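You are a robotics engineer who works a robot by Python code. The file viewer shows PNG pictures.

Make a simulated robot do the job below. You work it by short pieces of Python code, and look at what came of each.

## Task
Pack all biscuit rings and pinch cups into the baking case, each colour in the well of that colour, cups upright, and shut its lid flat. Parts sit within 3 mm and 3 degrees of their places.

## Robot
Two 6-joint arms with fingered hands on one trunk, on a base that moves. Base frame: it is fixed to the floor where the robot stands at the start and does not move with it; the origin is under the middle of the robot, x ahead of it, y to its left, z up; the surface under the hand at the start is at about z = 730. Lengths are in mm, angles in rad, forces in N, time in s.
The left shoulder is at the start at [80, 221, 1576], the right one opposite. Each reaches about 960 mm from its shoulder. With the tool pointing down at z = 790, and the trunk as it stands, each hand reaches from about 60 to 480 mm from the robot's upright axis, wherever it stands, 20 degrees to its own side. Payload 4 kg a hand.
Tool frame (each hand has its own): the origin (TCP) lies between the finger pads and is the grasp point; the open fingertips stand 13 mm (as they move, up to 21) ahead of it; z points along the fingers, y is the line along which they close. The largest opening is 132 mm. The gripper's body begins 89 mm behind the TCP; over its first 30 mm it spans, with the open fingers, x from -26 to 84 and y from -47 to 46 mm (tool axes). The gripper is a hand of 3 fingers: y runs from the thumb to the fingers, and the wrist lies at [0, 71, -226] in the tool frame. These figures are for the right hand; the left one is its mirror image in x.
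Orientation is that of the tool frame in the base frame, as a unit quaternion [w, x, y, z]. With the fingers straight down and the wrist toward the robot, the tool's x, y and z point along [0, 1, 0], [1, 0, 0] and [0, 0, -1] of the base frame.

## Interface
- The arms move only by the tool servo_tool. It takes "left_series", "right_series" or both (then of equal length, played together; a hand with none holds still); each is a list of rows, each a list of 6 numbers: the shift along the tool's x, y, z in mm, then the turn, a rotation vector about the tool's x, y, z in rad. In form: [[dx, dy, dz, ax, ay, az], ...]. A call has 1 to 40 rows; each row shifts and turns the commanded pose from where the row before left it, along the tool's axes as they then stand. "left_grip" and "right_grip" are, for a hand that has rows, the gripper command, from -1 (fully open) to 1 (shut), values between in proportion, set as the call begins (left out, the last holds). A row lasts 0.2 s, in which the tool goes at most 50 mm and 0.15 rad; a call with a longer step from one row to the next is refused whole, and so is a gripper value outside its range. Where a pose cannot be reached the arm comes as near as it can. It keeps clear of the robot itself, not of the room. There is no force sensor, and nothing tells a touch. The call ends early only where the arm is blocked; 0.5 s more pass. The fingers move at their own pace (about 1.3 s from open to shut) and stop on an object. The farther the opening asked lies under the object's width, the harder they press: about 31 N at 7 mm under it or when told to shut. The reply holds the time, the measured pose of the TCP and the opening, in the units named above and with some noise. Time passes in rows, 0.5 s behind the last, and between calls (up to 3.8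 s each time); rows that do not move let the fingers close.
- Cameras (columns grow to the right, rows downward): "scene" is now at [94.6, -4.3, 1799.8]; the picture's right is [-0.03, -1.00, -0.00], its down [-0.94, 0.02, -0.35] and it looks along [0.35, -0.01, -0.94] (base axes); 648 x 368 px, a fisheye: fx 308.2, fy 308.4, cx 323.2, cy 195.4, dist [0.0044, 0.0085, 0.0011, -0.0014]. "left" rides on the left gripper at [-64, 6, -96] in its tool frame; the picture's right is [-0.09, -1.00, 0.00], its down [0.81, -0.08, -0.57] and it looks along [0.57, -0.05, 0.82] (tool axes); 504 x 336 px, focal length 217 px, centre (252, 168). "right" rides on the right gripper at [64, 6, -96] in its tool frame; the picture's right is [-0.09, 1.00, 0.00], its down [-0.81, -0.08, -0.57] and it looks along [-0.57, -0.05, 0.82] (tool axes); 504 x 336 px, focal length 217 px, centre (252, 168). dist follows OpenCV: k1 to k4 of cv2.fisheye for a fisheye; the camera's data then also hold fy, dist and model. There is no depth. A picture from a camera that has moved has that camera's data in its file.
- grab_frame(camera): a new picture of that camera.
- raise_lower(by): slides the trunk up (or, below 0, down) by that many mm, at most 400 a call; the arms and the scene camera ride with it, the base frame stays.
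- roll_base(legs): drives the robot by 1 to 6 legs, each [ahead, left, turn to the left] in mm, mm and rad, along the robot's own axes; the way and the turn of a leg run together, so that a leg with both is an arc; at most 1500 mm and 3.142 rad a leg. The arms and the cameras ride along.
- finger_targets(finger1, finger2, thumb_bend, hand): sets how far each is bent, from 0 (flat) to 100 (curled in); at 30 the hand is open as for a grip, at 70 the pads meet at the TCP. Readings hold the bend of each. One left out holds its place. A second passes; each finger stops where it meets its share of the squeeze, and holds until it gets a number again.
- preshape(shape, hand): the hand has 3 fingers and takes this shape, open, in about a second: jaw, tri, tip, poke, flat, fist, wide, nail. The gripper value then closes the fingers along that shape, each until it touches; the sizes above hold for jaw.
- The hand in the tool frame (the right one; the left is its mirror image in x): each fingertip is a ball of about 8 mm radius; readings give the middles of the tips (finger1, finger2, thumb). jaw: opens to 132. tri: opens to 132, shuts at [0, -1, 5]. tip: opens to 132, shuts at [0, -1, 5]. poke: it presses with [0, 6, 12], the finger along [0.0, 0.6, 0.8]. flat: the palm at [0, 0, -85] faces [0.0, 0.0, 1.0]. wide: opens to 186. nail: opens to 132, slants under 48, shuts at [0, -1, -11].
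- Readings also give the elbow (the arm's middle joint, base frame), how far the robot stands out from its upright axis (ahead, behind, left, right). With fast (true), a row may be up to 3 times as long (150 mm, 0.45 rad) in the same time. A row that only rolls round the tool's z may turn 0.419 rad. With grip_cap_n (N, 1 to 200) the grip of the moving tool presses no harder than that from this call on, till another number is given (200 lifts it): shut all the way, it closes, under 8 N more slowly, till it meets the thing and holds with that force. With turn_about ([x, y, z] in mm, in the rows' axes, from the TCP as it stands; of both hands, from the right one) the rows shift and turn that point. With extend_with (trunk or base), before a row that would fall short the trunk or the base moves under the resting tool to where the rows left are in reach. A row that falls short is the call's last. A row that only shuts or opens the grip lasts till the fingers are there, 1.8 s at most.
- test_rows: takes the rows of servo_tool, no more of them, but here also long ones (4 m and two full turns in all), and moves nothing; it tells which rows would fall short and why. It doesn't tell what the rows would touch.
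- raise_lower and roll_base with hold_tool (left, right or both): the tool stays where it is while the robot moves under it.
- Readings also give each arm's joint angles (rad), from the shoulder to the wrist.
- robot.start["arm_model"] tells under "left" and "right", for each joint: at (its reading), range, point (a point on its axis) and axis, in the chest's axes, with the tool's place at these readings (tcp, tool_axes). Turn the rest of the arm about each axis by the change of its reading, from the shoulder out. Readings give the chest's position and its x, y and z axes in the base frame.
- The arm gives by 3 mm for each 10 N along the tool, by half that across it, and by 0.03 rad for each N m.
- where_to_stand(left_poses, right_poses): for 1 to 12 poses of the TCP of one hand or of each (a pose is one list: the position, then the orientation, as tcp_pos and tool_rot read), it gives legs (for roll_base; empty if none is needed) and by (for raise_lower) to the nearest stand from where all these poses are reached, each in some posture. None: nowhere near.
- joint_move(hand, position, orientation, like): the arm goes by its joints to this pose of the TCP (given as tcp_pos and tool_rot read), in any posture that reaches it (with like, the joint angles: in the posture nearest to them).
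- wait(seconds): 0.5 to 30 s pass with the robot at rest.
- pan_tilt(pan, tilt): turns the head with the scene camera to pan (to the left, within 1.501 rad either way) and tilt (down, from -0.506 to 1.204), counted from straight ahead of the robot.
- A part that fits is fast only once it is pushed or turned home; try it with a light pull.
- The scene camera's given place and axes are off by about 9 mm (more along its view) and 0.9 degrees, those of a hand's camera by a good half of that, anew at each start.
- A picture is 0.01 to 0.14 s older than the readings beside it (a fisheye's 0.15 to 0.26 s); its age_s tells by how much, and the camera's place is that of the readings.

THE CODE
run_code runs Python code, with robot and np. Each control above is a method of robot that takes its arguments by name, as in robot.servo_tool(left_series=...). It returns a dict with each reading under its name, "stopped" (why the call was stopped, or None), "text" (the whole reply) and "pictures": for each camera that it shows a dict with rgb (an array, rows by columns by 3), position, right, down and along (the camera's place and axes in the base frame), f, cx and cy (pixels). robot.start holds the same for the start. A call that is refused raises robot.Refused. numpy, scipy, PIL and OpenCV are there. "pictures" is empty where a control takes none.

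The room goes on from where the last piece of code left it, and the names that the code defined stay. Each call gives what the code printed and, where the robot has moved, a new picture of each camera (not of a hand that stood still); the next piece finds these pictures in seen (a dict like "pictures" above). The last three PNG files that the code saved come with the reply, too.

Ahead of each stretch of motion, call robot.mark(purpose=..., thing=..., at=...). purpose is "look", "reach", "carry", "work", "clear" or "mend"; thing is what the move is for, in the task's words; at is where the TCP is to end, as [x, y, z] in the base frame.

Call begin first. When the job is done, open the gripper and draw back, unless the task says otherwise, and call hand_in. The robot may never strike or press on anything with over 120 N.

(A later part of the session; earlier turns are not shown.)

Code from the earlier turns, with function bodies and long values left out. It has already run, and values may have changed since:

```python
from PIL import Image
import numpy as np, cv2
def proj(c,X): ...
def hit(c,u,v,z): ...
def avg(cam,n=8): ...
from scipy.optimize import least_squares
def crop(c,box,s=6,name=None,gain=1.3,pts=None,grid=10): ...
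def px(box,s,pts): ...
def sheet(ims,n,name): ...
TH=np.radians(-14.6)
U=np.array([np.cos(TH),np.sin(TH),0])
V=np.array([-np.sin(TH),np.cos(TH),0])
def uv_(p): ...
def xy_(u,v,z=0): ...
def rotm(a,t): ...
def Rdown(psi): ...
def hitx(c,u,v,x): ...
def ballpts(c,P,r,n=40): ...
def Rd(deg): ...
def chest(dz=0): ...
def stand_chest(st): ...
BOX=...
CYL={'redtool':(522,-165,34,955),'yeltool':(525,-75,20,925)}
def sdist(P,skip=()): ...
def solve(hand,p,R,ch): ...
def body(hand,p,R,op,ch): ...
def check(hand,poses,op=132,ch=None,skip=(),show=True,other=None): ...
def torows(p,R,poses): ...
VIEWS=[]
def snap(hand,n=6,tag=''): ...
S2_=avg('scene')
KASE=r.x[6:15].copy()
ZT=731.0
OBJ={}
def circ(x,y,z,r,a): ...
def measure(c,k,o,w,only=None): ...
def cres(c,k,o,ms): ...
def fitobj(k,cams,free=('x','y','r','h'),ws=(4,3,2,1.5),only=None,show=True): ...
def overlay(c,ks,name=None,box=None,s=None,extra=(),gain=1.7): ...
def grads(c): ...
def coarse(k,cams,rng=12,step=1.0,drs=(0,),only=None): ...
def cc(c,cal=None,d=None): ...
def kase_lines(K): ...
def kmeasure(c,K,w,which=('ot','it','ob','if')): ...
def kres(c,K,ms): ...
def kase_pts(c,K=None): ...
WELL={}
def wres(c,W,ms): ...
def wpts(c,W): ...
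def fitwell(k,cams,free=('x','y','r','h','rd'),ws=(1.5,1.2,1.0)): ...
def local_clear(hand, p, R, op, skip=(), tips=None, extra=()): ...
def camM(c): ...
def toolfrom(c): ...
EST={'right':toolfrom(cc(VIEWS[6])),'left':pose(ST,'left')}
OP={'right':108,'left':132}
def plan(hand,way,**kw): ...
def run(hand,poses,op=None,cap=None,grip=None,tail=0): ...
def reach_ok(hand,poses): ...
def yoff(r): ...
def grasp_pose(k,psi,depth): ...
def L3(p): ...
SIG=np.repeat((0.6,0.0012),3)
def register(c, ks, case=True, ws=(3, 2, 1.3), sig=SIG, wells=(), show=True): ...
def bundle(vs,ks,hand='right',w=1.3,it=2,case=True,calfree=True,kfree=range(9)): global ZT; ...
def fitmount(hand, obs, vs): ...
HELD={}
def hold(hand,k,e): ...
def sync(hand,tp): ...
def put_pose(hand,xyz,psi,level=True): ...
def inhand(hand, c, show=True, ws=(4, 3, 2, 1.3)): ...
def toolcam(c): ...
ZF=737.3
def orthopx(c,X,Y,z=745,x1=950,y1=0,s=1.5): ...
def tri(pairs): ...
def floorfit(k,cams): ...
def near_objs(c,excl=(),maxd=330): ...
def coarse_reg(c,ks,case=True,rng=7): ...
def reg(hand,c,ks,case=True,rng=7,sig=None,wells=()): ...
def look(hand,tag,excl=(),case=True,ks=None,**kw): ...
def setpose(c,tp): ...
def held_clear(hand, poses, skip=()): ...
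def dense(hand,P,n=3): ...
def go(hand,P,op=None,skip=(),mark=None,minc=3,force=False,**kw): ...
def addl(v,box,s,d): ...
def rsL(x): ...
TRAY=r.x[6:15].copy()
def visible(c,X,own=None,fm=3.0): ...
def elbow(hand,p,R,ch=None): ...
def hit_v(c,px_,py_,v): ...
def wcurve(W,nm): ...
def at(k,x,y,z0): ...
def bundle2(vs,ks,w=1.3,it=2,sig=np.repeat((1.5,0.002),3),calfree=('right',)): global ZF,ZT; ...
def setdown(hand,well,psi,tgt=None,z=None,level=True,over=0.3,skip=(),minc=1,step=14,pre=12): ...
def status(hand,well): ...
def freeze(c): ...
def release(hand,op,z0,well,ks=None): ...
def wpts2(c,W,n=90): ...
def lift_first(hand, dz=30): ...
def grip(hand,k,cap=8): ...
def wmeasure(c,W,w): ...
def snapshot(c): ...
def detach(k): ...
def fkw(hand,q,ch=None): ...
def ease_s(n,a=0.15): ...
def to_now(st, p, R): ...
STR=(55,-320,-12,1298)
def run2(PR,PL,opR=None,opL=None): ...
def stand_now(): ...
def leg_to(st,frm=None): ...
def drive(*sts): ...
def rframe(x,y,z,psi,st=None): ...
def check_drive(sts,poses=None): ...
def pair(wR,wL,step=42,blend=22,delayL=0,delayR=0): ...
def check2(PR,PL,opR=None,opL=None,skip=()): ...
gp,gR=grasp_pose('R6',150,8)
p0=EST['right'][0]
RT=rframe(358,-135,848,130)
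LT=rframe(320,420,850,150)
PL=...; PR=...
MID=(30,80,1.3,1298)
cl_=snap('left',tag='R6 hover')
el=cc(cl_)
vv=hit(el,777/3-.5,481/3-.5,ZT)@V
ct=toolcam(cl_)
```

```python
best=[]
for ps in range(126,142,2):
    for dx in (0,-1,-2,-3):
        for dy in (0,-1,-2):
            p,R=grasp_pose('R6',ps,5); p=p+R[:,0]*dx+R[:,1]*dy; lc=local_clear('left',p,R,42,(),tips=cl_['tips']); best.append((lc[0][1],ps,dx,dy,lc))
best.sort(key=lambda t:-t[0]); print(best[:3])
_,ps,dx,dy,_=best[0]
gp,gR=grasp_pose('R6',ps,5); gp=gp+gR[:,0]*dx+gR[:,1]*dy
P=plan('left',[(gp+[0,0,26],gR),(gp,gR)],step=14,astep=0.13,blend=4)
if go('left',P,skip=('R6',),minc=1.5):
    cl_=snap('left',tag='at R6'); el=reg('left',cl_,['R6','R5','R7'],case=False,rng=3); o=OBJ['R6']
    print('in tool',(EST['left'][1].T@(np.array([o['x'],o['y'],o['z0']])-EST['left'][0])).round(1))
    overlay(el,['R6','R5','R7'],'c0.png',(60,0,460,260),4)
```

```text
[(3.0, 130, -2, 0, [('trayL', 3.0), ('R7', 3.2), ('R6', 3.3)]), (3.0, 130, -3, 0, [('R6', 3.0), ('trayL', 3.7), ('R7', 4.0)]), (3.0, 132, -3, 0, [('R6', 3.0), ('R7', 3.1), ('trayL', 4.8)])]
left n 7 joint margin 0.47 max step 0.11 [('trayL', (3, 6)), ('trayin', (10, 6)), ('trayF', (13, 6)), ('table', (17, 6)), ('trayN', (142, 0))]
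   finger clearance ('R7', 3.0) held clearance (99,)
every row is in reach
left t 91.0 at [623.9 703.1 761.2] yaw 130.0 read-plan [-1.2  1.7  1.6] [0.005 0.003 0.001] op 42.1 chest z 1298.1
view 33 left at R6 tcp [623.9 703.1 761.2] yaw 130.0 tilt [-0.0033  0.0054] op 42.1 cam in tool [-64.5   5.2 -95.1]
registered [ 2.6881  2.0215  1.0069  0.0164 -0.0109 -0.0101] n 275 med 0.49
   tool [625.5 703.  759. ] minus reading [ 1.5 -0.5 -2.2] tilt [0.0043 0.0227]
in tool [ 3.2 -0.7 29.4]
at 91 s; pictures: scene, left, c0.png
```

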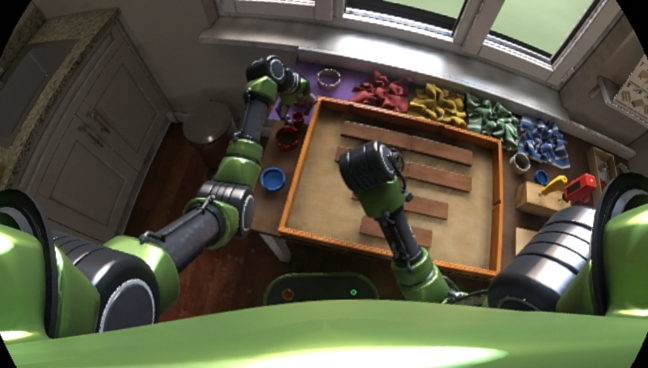

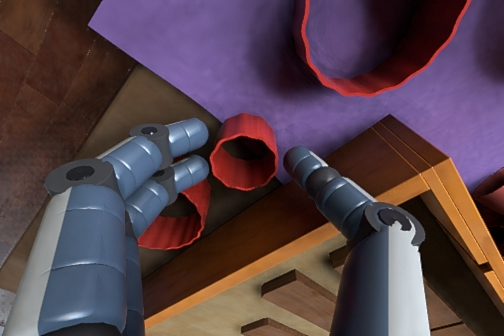

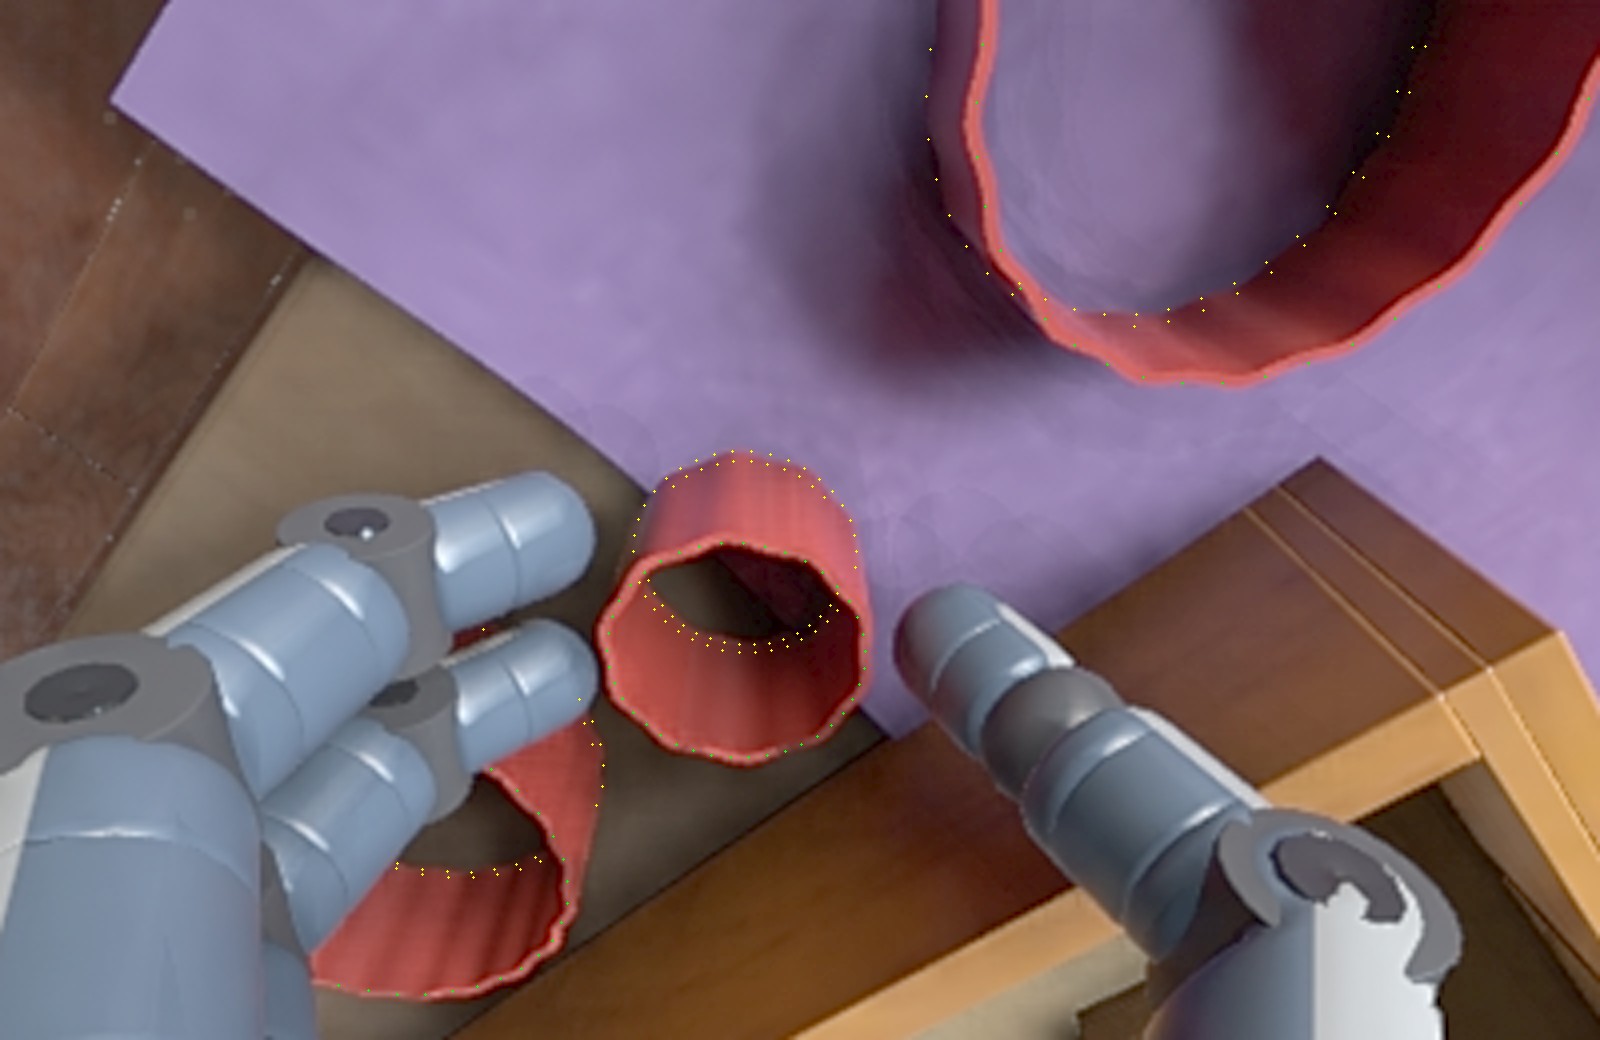

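```python
def register(c,ks,case=True,ws=(3,2,1.3),sig=SIG,wells=(),show=True):
    d=np.array(c.get('dcal',np.zeros(6)),float)
    for w in ws:
        e=cc(c,d=d); M={k:measure(e,k,OBJ[k],w+(0.6 if k[0]=='R' else 0)) for k in ks}; MK=kmeasure(e,KASE,w) if case else []
        MW={k:wmeasure(e,WELL[k],min(w,1.5)) for k in wells}
        def rs(x):
            e=cc(c,d=x); return np.concatenate([cres(e,k,OBJ[k],M[k])*(0.45 if k[0]=='R' else 1) for k in ks]+[kres(e,KASE,MK)]+[wres(e,WELL[k],MW[k]) for k in wells]+[np.tile(x/sig*0.8/8,64)])
        r=least_squares(rs,d,loss='soft_l1',f_scale=0.4,x_scale=sig); d=r.x
    c['dcal']=d; f=r.fun[:-384]
    if show: print('registered',d.round(4),'n',len(f),'med %.2f'%(np.median(abs(f)) if len(f) else 0))
    return cc(c)
el=reg('left',cl_,['R6','R5','R7'],case=False,rng=3); o=OBJ['R6']
print('in tool',(EST['left'][1].T@(np.array([o['x'],o['y'],o['z0']])-EST['left'][0])).round(1))
cl_,el=grip('left','R6',cap=6)
overlay(el,['R6','R7'],'c0.png',(120,60,380,260),5)
```

```text
registered [ 1.239   0.1689  0.7026  0.0016  0.0003 -0.0001] n 288 med 0.23
   tool [625.6 703.2 759.1] minus reading [ 1.6 -0.3 -2.1] tilt [-0.0007  0.0022]
in tool [ 3.  -0.3 29.5]
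left t 92.1 at [623.9 702.8 761.4] yaw 130.0 read-plan [-1.7  0.   2.3] [ 0.003  0.003 -0.001] op 32.1 chest z 1298.1
   tips [[-12.2, 23.9, 4.6], [12.5, 24.6, 4.6], [0.2, -23.7, 4.5]]
view 34 left R6 gripped tcp [623.9 702.8 761.4] yaw 130.0 tilt [-0.0033  0.0054] op 32.1 cam in tool [-64.5   5.3 -95. ]
R6 xy 779.3 522.1 uv [622.5 701.6] d 37.3 h 30.0 z0 728.8 t 1.6 n 89 med 0.40
held R6 bottom in tool [ 3.4  0.7 30.3] axis [-0.     0.002 -1.   ]
at 92 s; pictures: scene, left, c0.png
```

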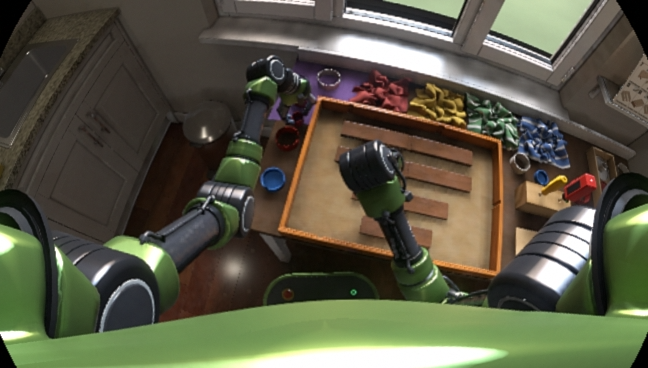

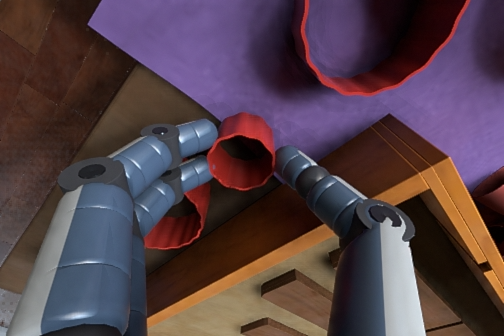

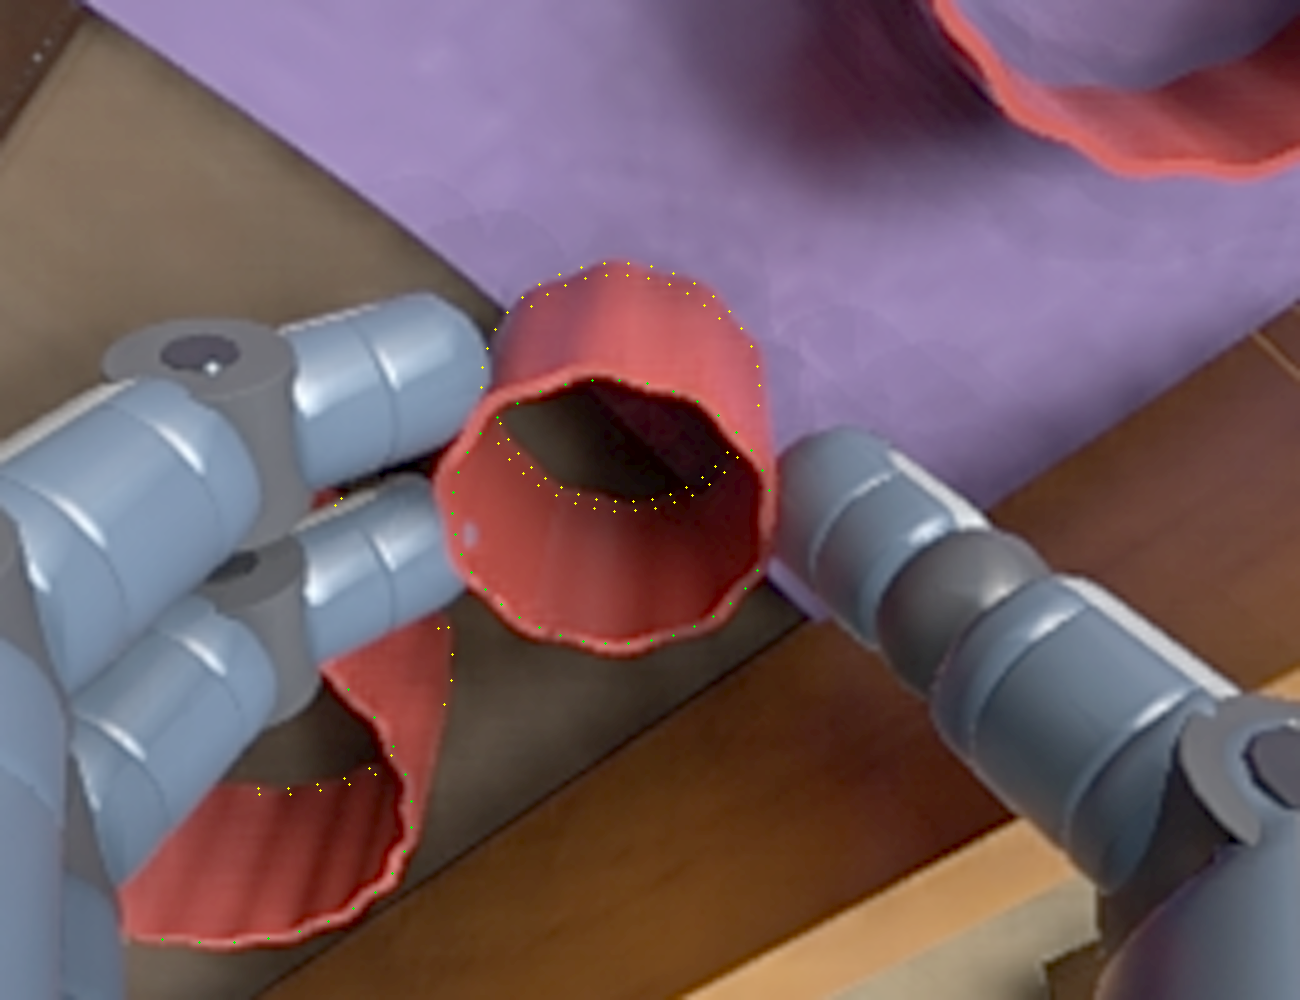

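```python
OBJ['R6']['z0']=ZT
cl_,el=grip('left','R6',cap=11)
overlay(el,['R6','R7'],'c0.png',(120,60,380,260),5)
```

```text
left t 92.9 at [623.9 702.9 761.3] yaw 130.0 read-plan [-1.7  0.1  2.2] [ 0.003  0.003 -0.001] op 32.3 chest z 1298.1
   tips [[-11.9, 23.0, 5.0], [12.5, 24.6, 4.6], [-0.4, -23.5, 3.7]]
view 35 left R6 gripped tcp [623.9 702.9 761.3] yaw 130.0 tilt [-0.0033  0.0054] op 32.3 cam in tool [-64.5   5.3 -95.1]
R6 xy 779.4 522.3 uv [622.6 701.9] d 37.3 h 30.0 z0 729.4 t 1.6 n 91 med 0.44
held R6 bottom in tool [ 3.1  0.8 29.8] axis [-0.     0.002 -1.   ]
at 93 s; pictures: scene, c0.png
```

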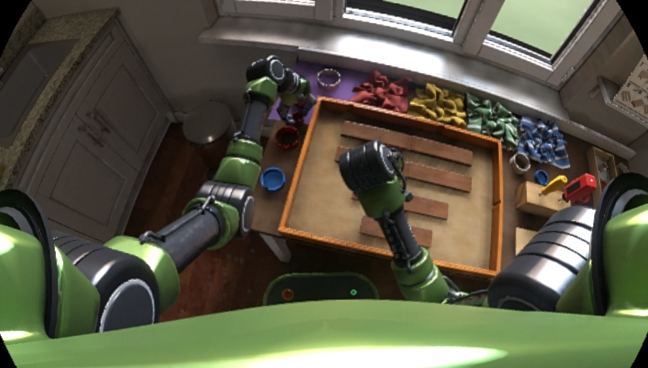

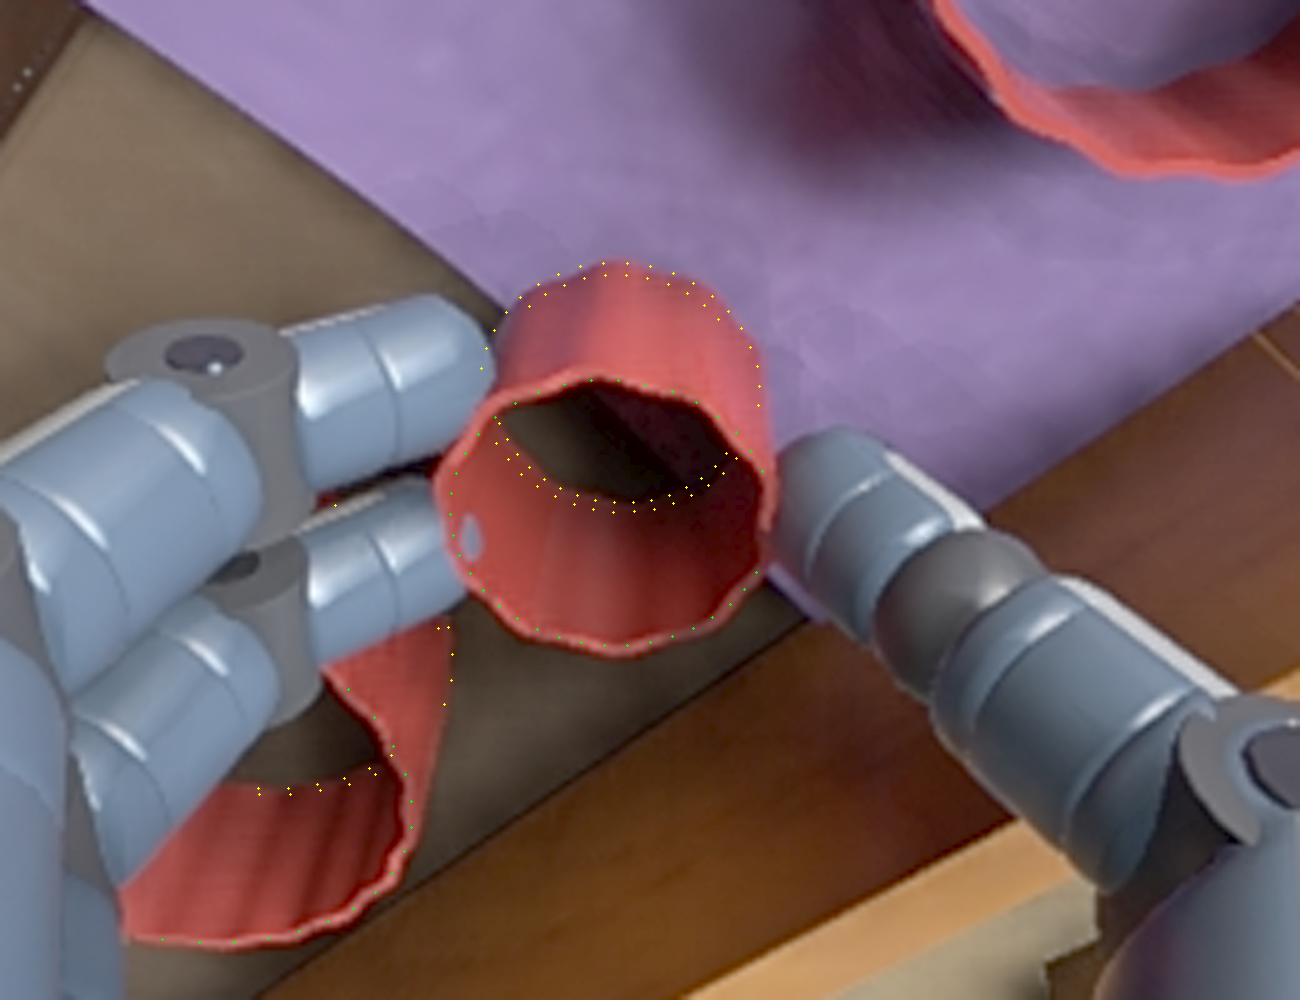

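```python
p0,R0_=EST['left']; W=WELL['r']
P=plan('left',[(p0+[0,0,70],R0_),(xy_(450,830,850),Rd(148)),LT],step=42,blend=22)
if go('left',P,mark=('carry','second red biscuit ring',[W['x'],W['y'],767]),minc=1.5):
    cl_=snap('left',tag='travel'); a=inhand('left',cl_); c=snap('right',tag='travel'); b=inhand('right',c); sheet([a,b],2,'c0.png')
    check_drive([MID,STR])
```

```text
left n 18 joint margin 0.09 max step 0.14 [('trayL', (7, 0)), ('trayF', (16, 0)), ('trayin', (16, 0)), ('table', (21, 0)), ('trayN', (142, 5))]
   finger clearance ('R7', 5.2) held clearance (22.3, 'R7', 6)
every row is in reach
left t 97.6 at [215.9 972.4 850.9] yaw 164.6 read-plan [-1.  -1.   0.9] [0.001 0.005 0.   ] op 30.4 chest z 1297.5
view 36 left travel tcp [215.9 972.4 850.9] yaw 164.6 tilt [-0.0055  0.0015] op 30.4 cam in tool [-64.5   6.8 -95.9]
registered [ 1.2291 -0.23    2.6117 -0.0058 -0.0093 -0.013 ] n 101 med 0.17
in hand R6 bottom [ 1.   0.7 28. ] axis [ 0.01   0.017 -1.   ]
view 37 right travel tcp [394.6 447.1 847.4] yaw 144.6 tilt [0.0012 0.0026] op 36.5 cam in tool [ 64.1   7.5 -95. ]
registered [0.4691 1.114  0.4773 0.0086 0.0042 0.0008] n 142 med 0.22
in hand S7 bottom [ 0.1 -0.8 22.7] axis [ 0.009  0.004 -1.   ]
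drive right [('trayR', 39), ('redtool', 49), ('knob', 52), ('yeltool', 58)]
drive left [('trayR', 36), ('trayL', 38), ('trayN', 39), ('yeltool', 40)]
base u max 57
at 98 s; pictures: scene, left, c0.png
```

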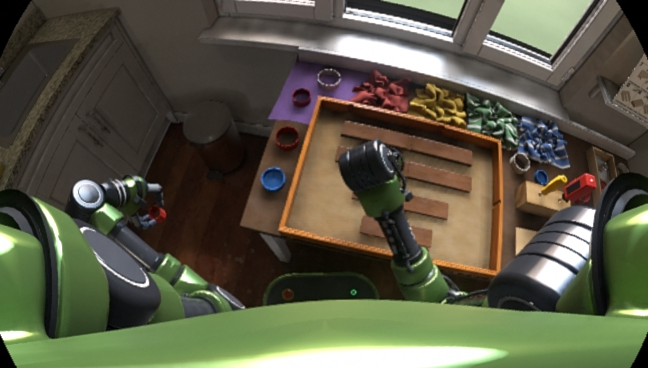

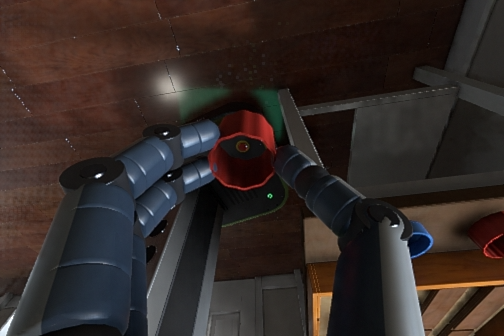

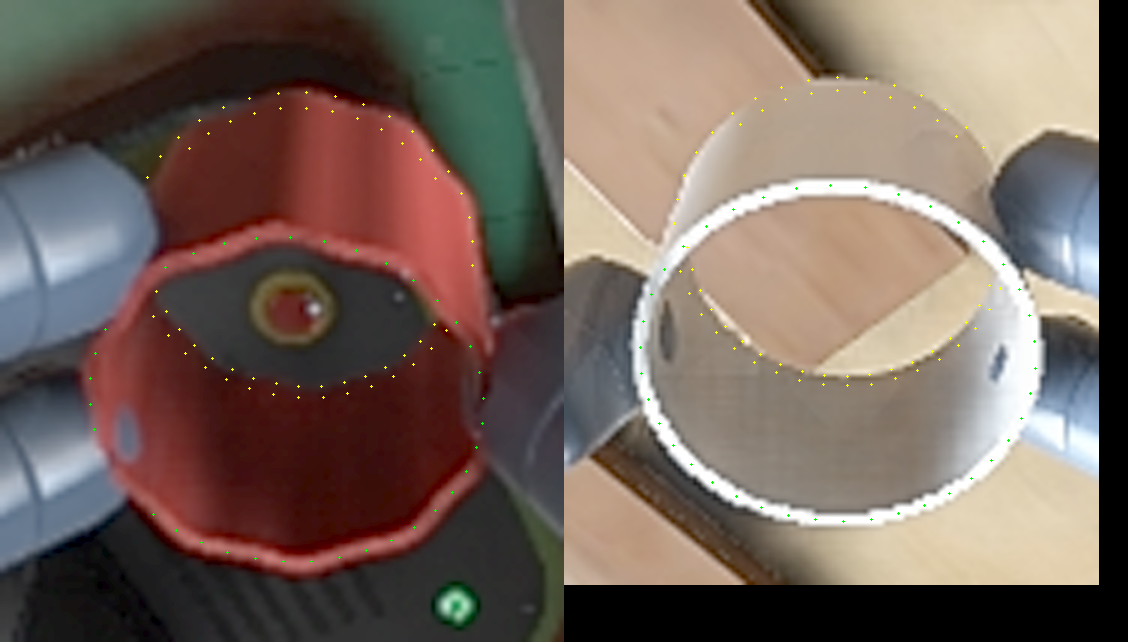

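```python
_measure0=measure
def measure(c,k,o,w,only=None):
    if k[0]!='R': return _measure0(c,k,o,w,only)
    sc=c['f']/np.linalg.norm(c['position']-[o['x'],o['y'],o['z0']+o['h']])
    return [(nm,a,q,n,wt*(0.3 if nm=='top' else 0.2)) for nm,a,q,n,wt in _measure0(c,k,o,max(w,1.2+1.3*sc),only)]
def register(c,ks,case=True,ws=(3,2,1.3),sig=SIG,wells=(),show=True):
    d=np.array(c.get('dcal',np.zeros(6)),float)
    for w in ws:
        e=cc(c,d=d); M={k:measure(e,k,OBJ[k],w) for k in ks}; MK=kmeasure(e,KASE,w) if case else []
        MW={k:wmeasure(e,WELL[k],min(w,1.5)) for k in wells}
        def rs(x):
            e=cc(c,d=x); return np.concatenate([cres(e,k,OBJ[k],M[k]) for k in ks]+[kres(e,KASE,MK)]+[wres(e,WELL[k],MW[k]) for k in wells]+[np.tile(x/sig*0.6/8,64)])
        r=least_squares(rs,d,loss='soft_l1',f_scale=0.4,x_scale=sig); d=r.x
    c['dcal']=d; f=r.fun[:-384]
    if show: print('registered',d.round(4),'n',len(f),'med %.2f'%(np.median(abs(f)) if len(f) else 0))
    return cc(c)
keep=dict(OBJ['R6'])
for v in (32,33,35):
    c_=dict(VIEWS[v]); c_['dcal']=np.zeros(6); OBJ['R6'].update(x=780,y=521.5,z0=ZT); fitobj('R6',[cc(c_)],free=('x','y','r'),ws=(3,3,3),only=('top',))
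OBJ['R6'].update(keep)
robot.mark(purpose='carry',thing='second red and second steel biscuit rings',at=L3([W['x'],W['y'],767]))
drive(MID,STR)
Sr=avg('scene')
```

```text
R6 xy 780.1 521.6 uv [623.4 701.4] d 37.5 h 30.0 z0 729.6 t 1.6 n 64 med 0.11
R6 xy 779.5 522.6 uv [622.6 702.3] d 37.9 h 30.0 z0 729.6 t 1.6 n 84 med 0.13
R6 xy 778.5 523.8 uv [621.3 703.1] d 38.1 h 30.0 z0 729.6 t 1.6 n 58 med 0.12
legs [[ -39.28 -405.88   -0.23]
 [  62.33 -396.82   -0.23]] -> stand (np.float64(52.1), np.float64(-316.6), -12.1, 1297.1) t 102.4
right [ 375.  -523.2  847.4] yaw 117.9
left [451.4  28.6 848.7] yaw 137.8
at 102 s; pictures: scene, right, left
```

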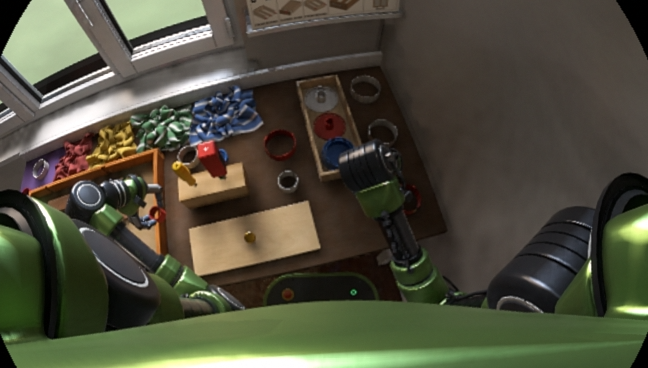

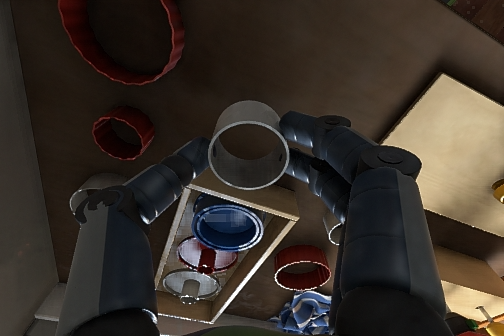

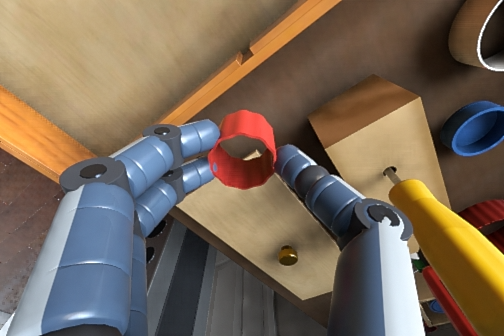

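```python
c,e=look('right','right station',ks=['R2','R3','R1','B1','B2','S2'],rng=12,sig=np.repeat((6,0.006),3))
overlay(e,['R2','R3','R1','B1','B2','S2','S3'],'c0.png',(0,0,504,336),3,extra=[kase_pts(e)])
cl_=snap('left',tag='right station'); el=cc(cl_); EST['left']=toolfrom(el); sync('left',EST['left'])
OBJ['B3'].update(h=18,r=26.8,z0=ZT); OBJ['S4'].update(r=32.5,z0=ZT)
for k in ('B3','S4'): coarse(k,[el],12,1); fitobj(k,[el],free=('x','y')+(('r','h') if k=='B3' else ()),ws=(2.5,1.8,1.3))
def boxpts(c,b):
    P=[]
    for z in b[4:6]:
        for (u0,v0),(u1,v1) in (((b[0],b[2]),(b[1],b[2])),((b[1],b[2]),(b[1],b[3])),((b[1],b[3]),(b[0],b[3])),((b[0],b[3]),(b[0],b[2]))):
            P+=[xy_(u0+(u1-u0)*t,v0+(v1-v0)*t,z) for t in np.linspace(0,1,25)]
    P=np.array(P); return (proj(c,P[(P-c['position'])@c['along']>20]),(255,0,0))
def cylpts(c,q):
    P=np.vstack([circ(*xy_(q[0],q[1],z),q[2],np.linspace(0,6.28,30)) for z in (792,850,q[3])]); return (proj(c,P[(P-c['position'])@c['along']>20]),(0,255,255))
overlay(el,['B3','S4'],'c1.png',(0,0,504,336),3,extra=[boxpts(el,BOX['block']),boxpts(el,BOX['lid']),cylpts(el,CYL['redtool']),cylpts(el,CYL['yeltool']),cylpts(el,CYL['knob'])])
```

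```text
view 38 right right station tcp [ 375.  -523.2  847.4] yaw 117.9 tilt [-0.002  -0.0002] op 35.8 cam in tool [ 63.5   7.3 -95.4]
registered [0.7075 0.6196 0.1557 0.0026 0.0004 0.0018] n 853 med 0.10
   tool [ 374.3 -520.1  847.2] minus reading [ 0.1  3.2 -0.2] tilt [-0.0032 -0.0007]
view 39 left right station tcp [451.4  28.6 848.7] yaw 137.8 tilt [-0.0013 -0.0025] op 30.7 cam in tool [-64.1   6.4 -97.8]
B3 xy 568.1 -294.2 uv [ 623.9 -141.4] d 55.0 h 18.0 z0 729.6 t 3.0 n 82 med 0.21
S4 xy 620.0 -207.6 uv [652.3 -44.6] d 65.0 h 30.0 z0 729.6 t 1.6 n 39 med 0.20
at 102 s; pictures: c0.png, c1.png
```

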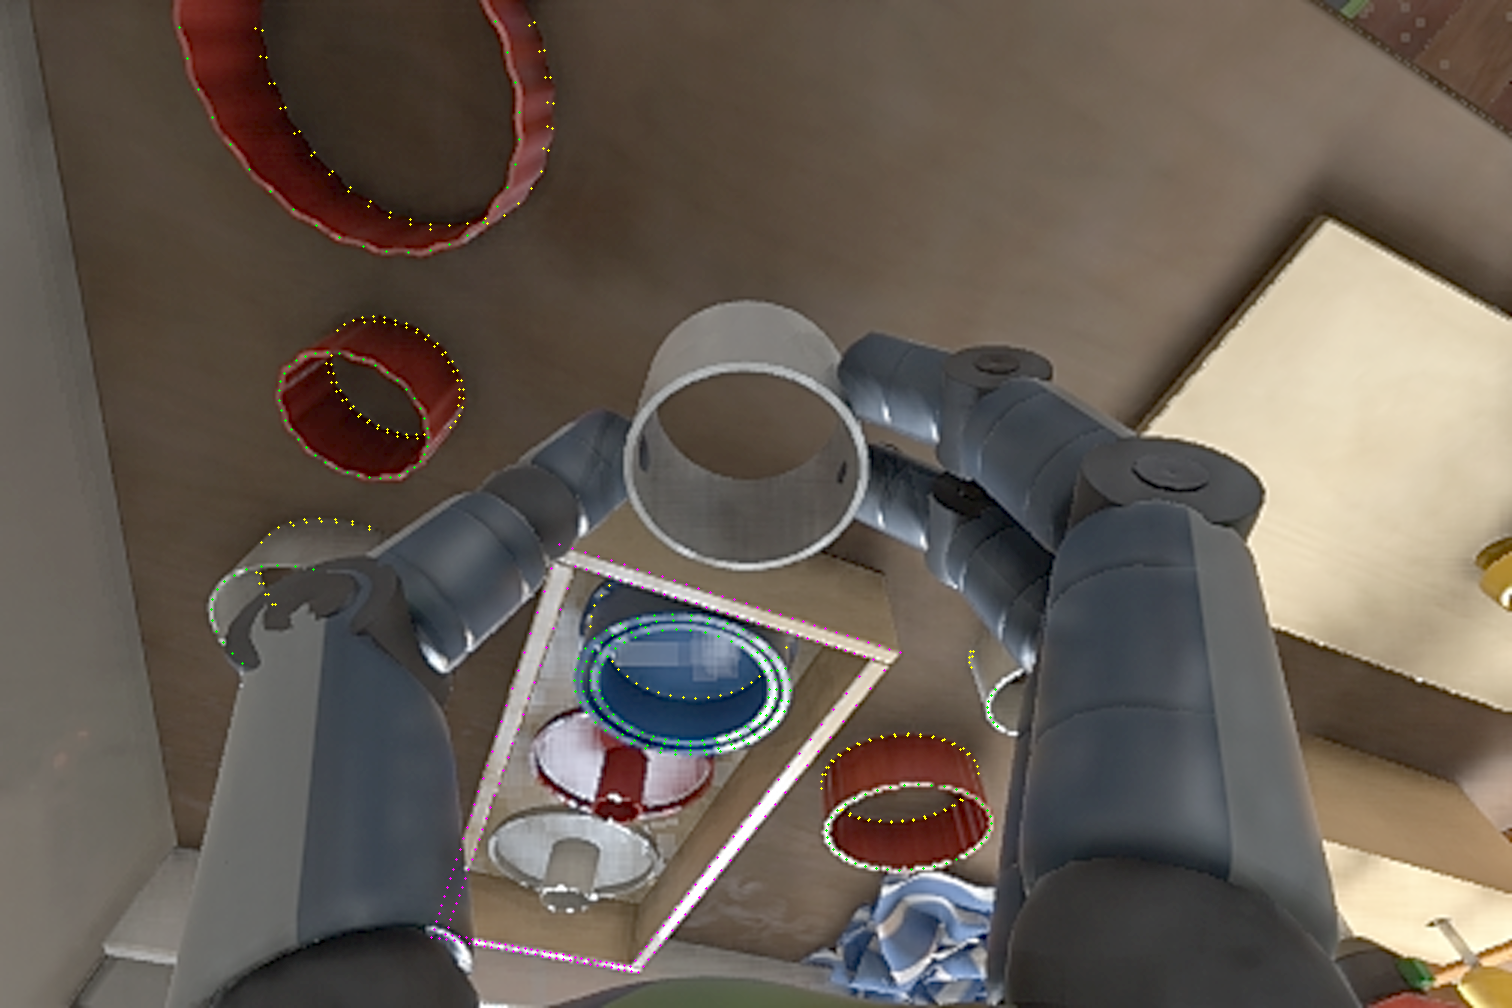

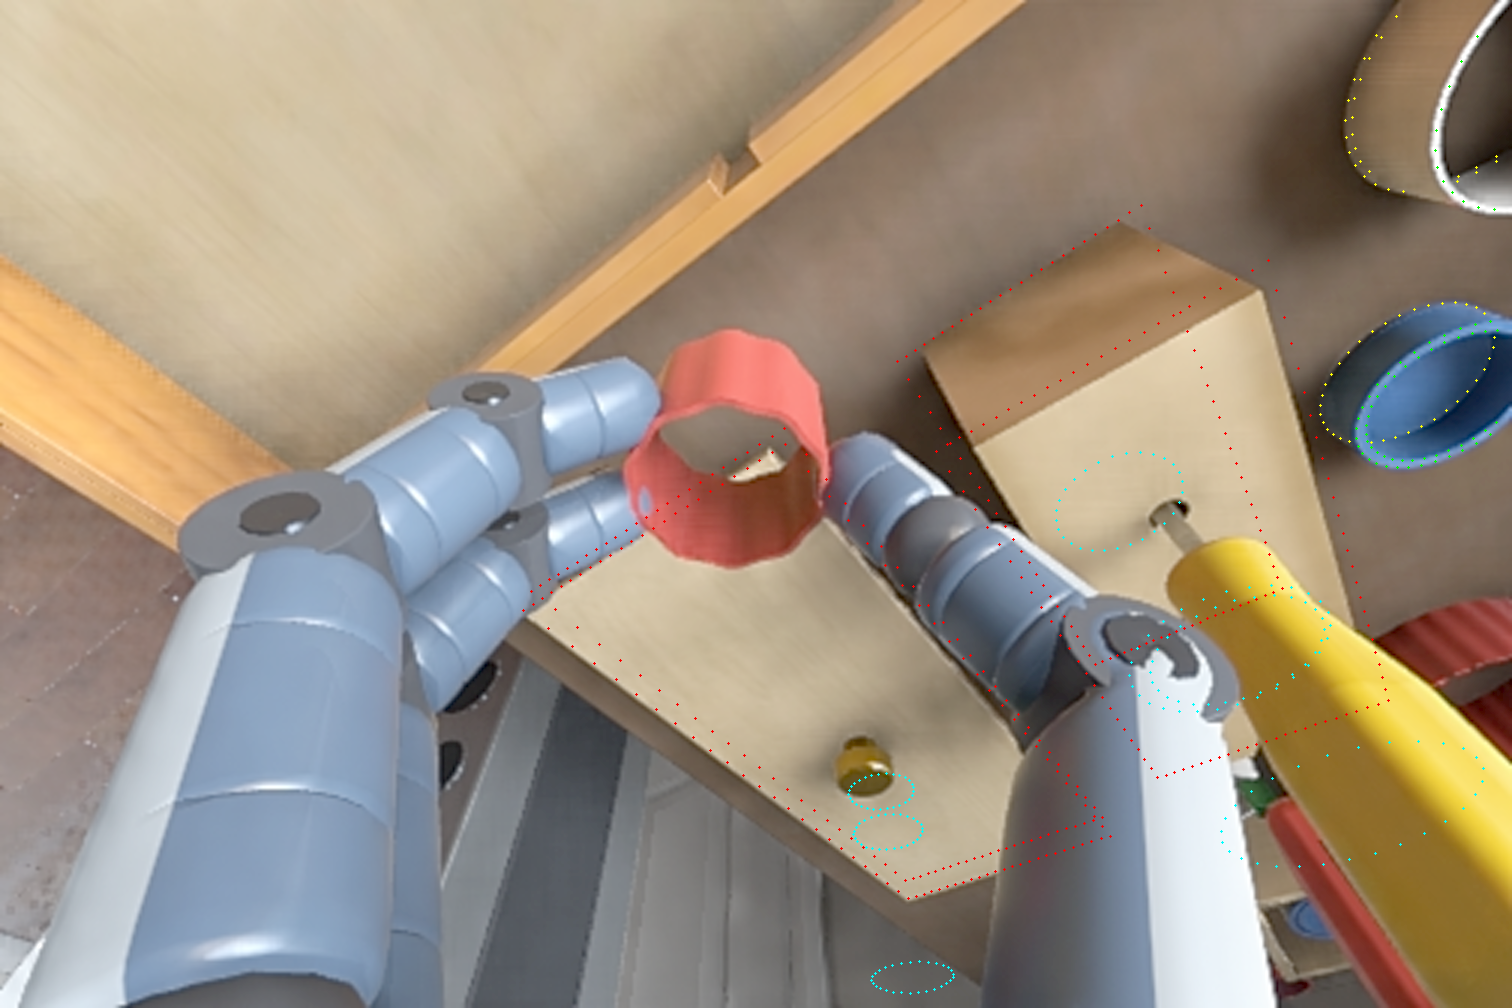

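```python
print('yellow hole',uv_(hit(el,1170/3-.5,517/3-.5,790)),'block corners',uv_(hit(el,1262/3-.5,290/3-.5,790)),uv_(hit(el,975/3-.5,445/3-.5,790)),uv_(hit(el,1118/3-.5,222/3-.5,ZT)),uv_(hit(el,925/3-.5,357/3-.5,ZT)))
crop(Sr,(160,125,270,215),10,'c1.png',gain=1.5)
CYL['yeltool']=(520,-77,22,932)
W=WELL['r']; HELD['left']['b']=np.array([2.3,0.7,29.2]); OBJ['R6']['r']=18.85
for ps in (50,90,110,120,126): 
    fp,fR=put_pose('left',[W['x'],W['y'],ZF],ps,False); print(ps,local_clear('left',fp,fR,42,('R6',))[:2],round(solve('left',fp,fR,chest())[1],2))
hp,hR=put_pose('left',[W['x'],W['y'],775],112,False)
P=plan('left',[(xy_(385,-70,840),Rd(146)),(xy_(385,-215,835),Rd(118)),(xy_(500,-370,832),Rd(108)),(hp+[0,0,22],hR),(hp,hR)],step=42,blend=30)
check('left',P,36,other=[body('right',*EST['right'],40,chest())[0]]); print(held_clear('left',dense('left',P),('R4',))); reach_ok('left',P)
```

```text
yellow hole [524.3 -90.3 790. ] block corners [563.  -32.8 790. ] [487.6 -31.  790. ] [557.6 -25.6 729.6] [486.9 -29.5 729.6]
50 [('R4', 8.3), ('lside', 13.1)] 0.35
90 [('R4', 7.7), ('rside', 8.3)] 0.7
110 [('R4', 7.6), ('lside', 7.7)] 0.54
120 [('R4', 7.6), ('lside', 8.5)] 0.34
126 [('R4', 7.6), ('lside', 9.7)] 0.21
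left n 22 joint margin 0.02 max step 0.18 [('redtool', (20, 9)), ('yeltool', (36, 2)), ('block', (50, 2)), ('knob', (50, 8)), ('trayR', (51, 1))]
(22.8, 'lside', 52)
left hand would fall short: row 5, 6, 7, 8 (row 5: the arm would meet the robot's body; short by 21.0 mm and 0.017 rad; another posture of the arm reaches the last pose; with extend_with the robot looks for a place from which the rows are in reach)
at 102 s; pictures: scene, c1.png
```

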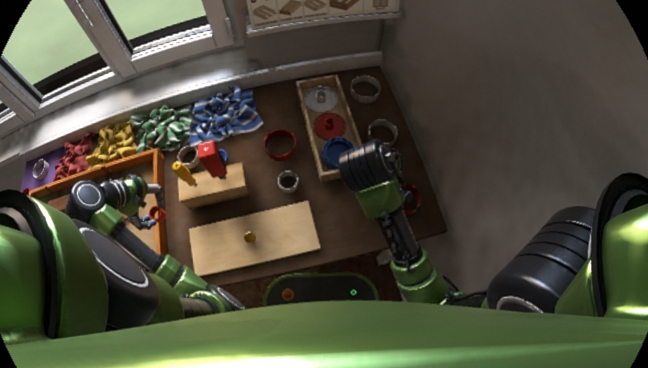

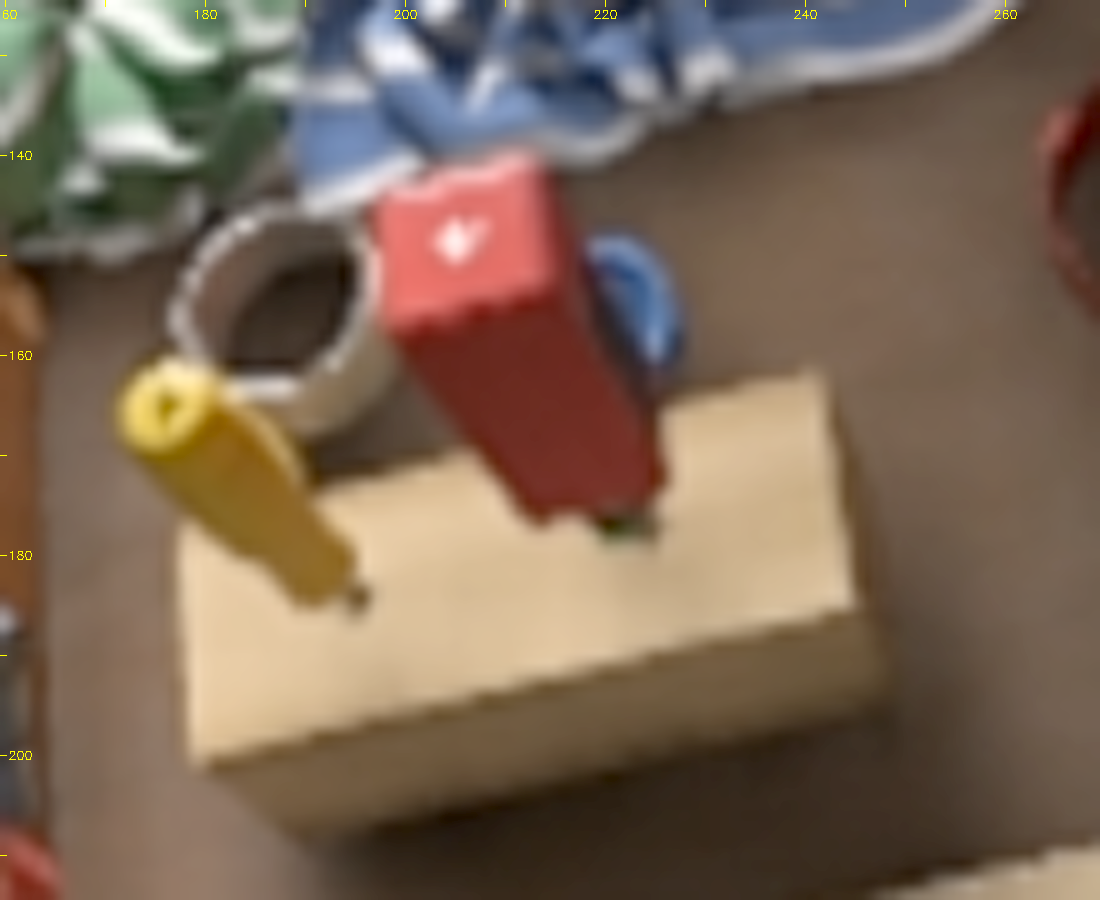

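```python
sr=cc(Sr); s2=cc(S2_)
for nm,a,b in (('red top',(457,238),(812,305)),('yellow top',(168,405),(422,302)),('red NL',(392,332),(703,362)),('red FR',(535,152),(885,262)),('yellow hole',(357,598),(330,548)),('red hole',(645,530),(625,622))):
    X,er=tri([(sr,px((160,125),10,[a])[0]),(s2,px((360,100),10,[b])[0])]); print(nm,uv_(X),er)
best=[]
for z in (1015,):
  for u in (470,520,570):
    for psa,psb in ((150,125),(155,130),(145,118)):
        P=plan('left',[(xy_(u-15,10,z),Rd(psa)),(xy_(u+10,-250,z),Rd(psb)),(hp+[0,0,60],hR),(hp,hR)],step=45,blend=45)
        mm,near=check('left',P,36,other=[body('right',*EST['right'],40,chest())[0]],show=False); print(z,u,psa,len(P),round(mm,2),near[:2],held_clear('left',dense('left',P),('R4',)))
```

```text
red top [ 514.7 -160.4  963.2] [0.1, 0.1]
yellow top [513.  -73.9 929.3] [0.1, 0.1]
red NL [ 503.1 -139.   948.2] [0.4, 0.4]
red FR [ 534.5 -179.4  960.2] [0.2, 0.2]
yellow hole [513.4 -76.5 808.3] [0.2, 0.2]
red hole [ 511.  -160.4  810.4] [0.4, 0.3]
1015 470 150 24 -0.22 [('redtool', (45, 9)), ('yeltool', (46, 2))] (28.8, 'redtool', 30)
1015 470 155 24 -0.2 [('redtool', (45, 9)), ('yeltool', (46, 2))] (28.8, 'redtool', 30)
1015 470 145 24 -0.24 [('redtool', (45, 9)), ('yeltool', (45, 2))] (28.8, 'redtool', 30)
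1015 520 150 24 -0.16 [('yeltool', (42, 2)), ('redtool', (45, 11))] (28.6, 'redtool', 35)
1015 520 155 24 -0.14 [('yeltool', (43, 2)), ('redtool', (45, 11))] (28.6, 'redtool', 35)
1015 520 145 24 -0.18 [('yeltool', (42, 2)), ('redtool', (45, 11))] (28.6, 'redtool', 35)
1015 570 150 24 -0.1 [('yeltool', (41, 2)), ('redtool', (45, 10))] (28.8, 'redtool', 33)
1015 570 155 24 -0.08 [('yeltool', (41, 2)), ('redtool', (45, 10))] (28.8, 'redtool', 33)
1015 570 145 24 -0.12 [('yeltool', (40, 2)), ('redtool', (45, 10))] (28.8, 'redtool', 33)
at 102 s; pictures: none, as the robot has not moved
```

```python
CYL.update({'yeltool':(514,-75,18,932),'redtool':(515,-160,31,964)}); BOX['block']=(478,558,-226,-22,730,808)
for z in (870,890,910):
  for u in (630,660):
        P=plan('left',[(xy_(u-40,25,z),Rd(122)),(xy_(u,-120,z),Rd(110)),(xy_(u,-300,z),Rd(108)),(hp+[0,0,35],hR),(hp,hR)],step=45,blend=45)
        mm,near=check('left',P,36,other=[body('right',*EST['right'],40,chest())[0]],show=False); print(z,u,len(P),round(mm,2),near[:3],held_clear('left',dense('left',P),('R4',)))
```

```text
870 630 21 0.05 [('redtool', (16, 12)), ('yeltool', (41, 2)), ('block', (43, 0))] (35.8, 'block', 6)
870 660 22 0.08 [('redtool', (5, 12)), ('yeltool', (39, 9)), ('block', (43, 0))] (35.7, 'block', 6)
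890 630 21 0.02 [('redtool', (21, 12)), ('yeltool', (41, 2)), ('block', (44, 0))] (36.1, 'trayR', 0)
890 660 22 0.05 [('redtool', (13, 12)), ('yeltool', (42, 2)), ('block', (44, 0))] (36.0, 'trayR', 0)
910 630 21 -0.02 [('redtool', (27, 12)), ('yeltool', (41, 2)), ('block', (44, 0))] (36.3, 'trayR', 0)
910 660 22 0.01 [('redtool', (21, 13)), ('yeltool', (42, 2)), ('block', (44, 0))] (36.2, 'trayR', 0)
at 102 s; pictures: none, as the robot has not moved
```

```python
hp,hR=put_pose('left',[W['x'],W['y'],776],112,False)
P=plan('left',[(xy_(590,25,895),Rd(134)),(xy_(630,-120,900),Rd(122)),(xy_(628,-300,900),Rd(114)),(hp+[0,0,40],hR),(hp,hR)],step=45,blend=45)
if go('left',P,skip=('R4',),mark=('carry','second red biscuit ring',hp-[0,0,39])):
    cl_,el=look('left','R6 over R4',ks=['B1','B2','S5','R1','S2','S3','S1'],wells=tuple('brs')); snapshot(cl_); im=inhand('left',cl_); status('left','r')
    overlay(el,['R6','R4','B1','B2','S5'],'c0.png',(40,0,470,290),3,extra=[kase_pts(el)]+sum([wpts2(el,W_,50) for W_ in WELL.values()],[]),gain=1.8)
    Image.fromarray(im).save('c1.png')
```

```text
left n 21 joint margin 0.08 max step 0.11 [('redtool', (27, 12)), ('yeltool', (44, 1)), ('block', (45, 0)), ('trayR', (53, 0)), ('table', (62, 20))]
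   finger clearance ('lside', 32.0) held clearance (36.2, 'trayR', 0)
every row is in reach
left t 107.8 at [ 648.  -490.2  803.4] yaw 112.3 read-plan [-1.2 -3.8 -1.8] [0.    0.    0.005] op 30.2 chest z 1299.4
view 40 left R6 over R4 tcp [ 648.  -490.2  803.4] yaw 112.3 tilt [0. 0.] op 30.2 cam in tool [-64.7   6.6 -98. ]
registered [ 0.6012  0.8154  2.3832  0.0021 -0.0023 -0.0015] n 865 med 0.18
   tool [ 647.3 -488.8  803.3] minus reading [-0.3  1.5 -0.1] tilt [-0.0003  0.002 ]
registered [ 0.8549  0.192   4.8951 -0.0043 -0.0051 -0.0088] n 104 med 0.17
in hand R6 bottom [ 0.5  0.6 27.3] axis [ 0.007  0.008 -1.   ]
    R6 off well (u,v,z) [ 0.8 -2.  38.8] axis [-0.008  0.005  1.   ]
at 108 s; pictures: scene, left, c0.png, c1.png
```

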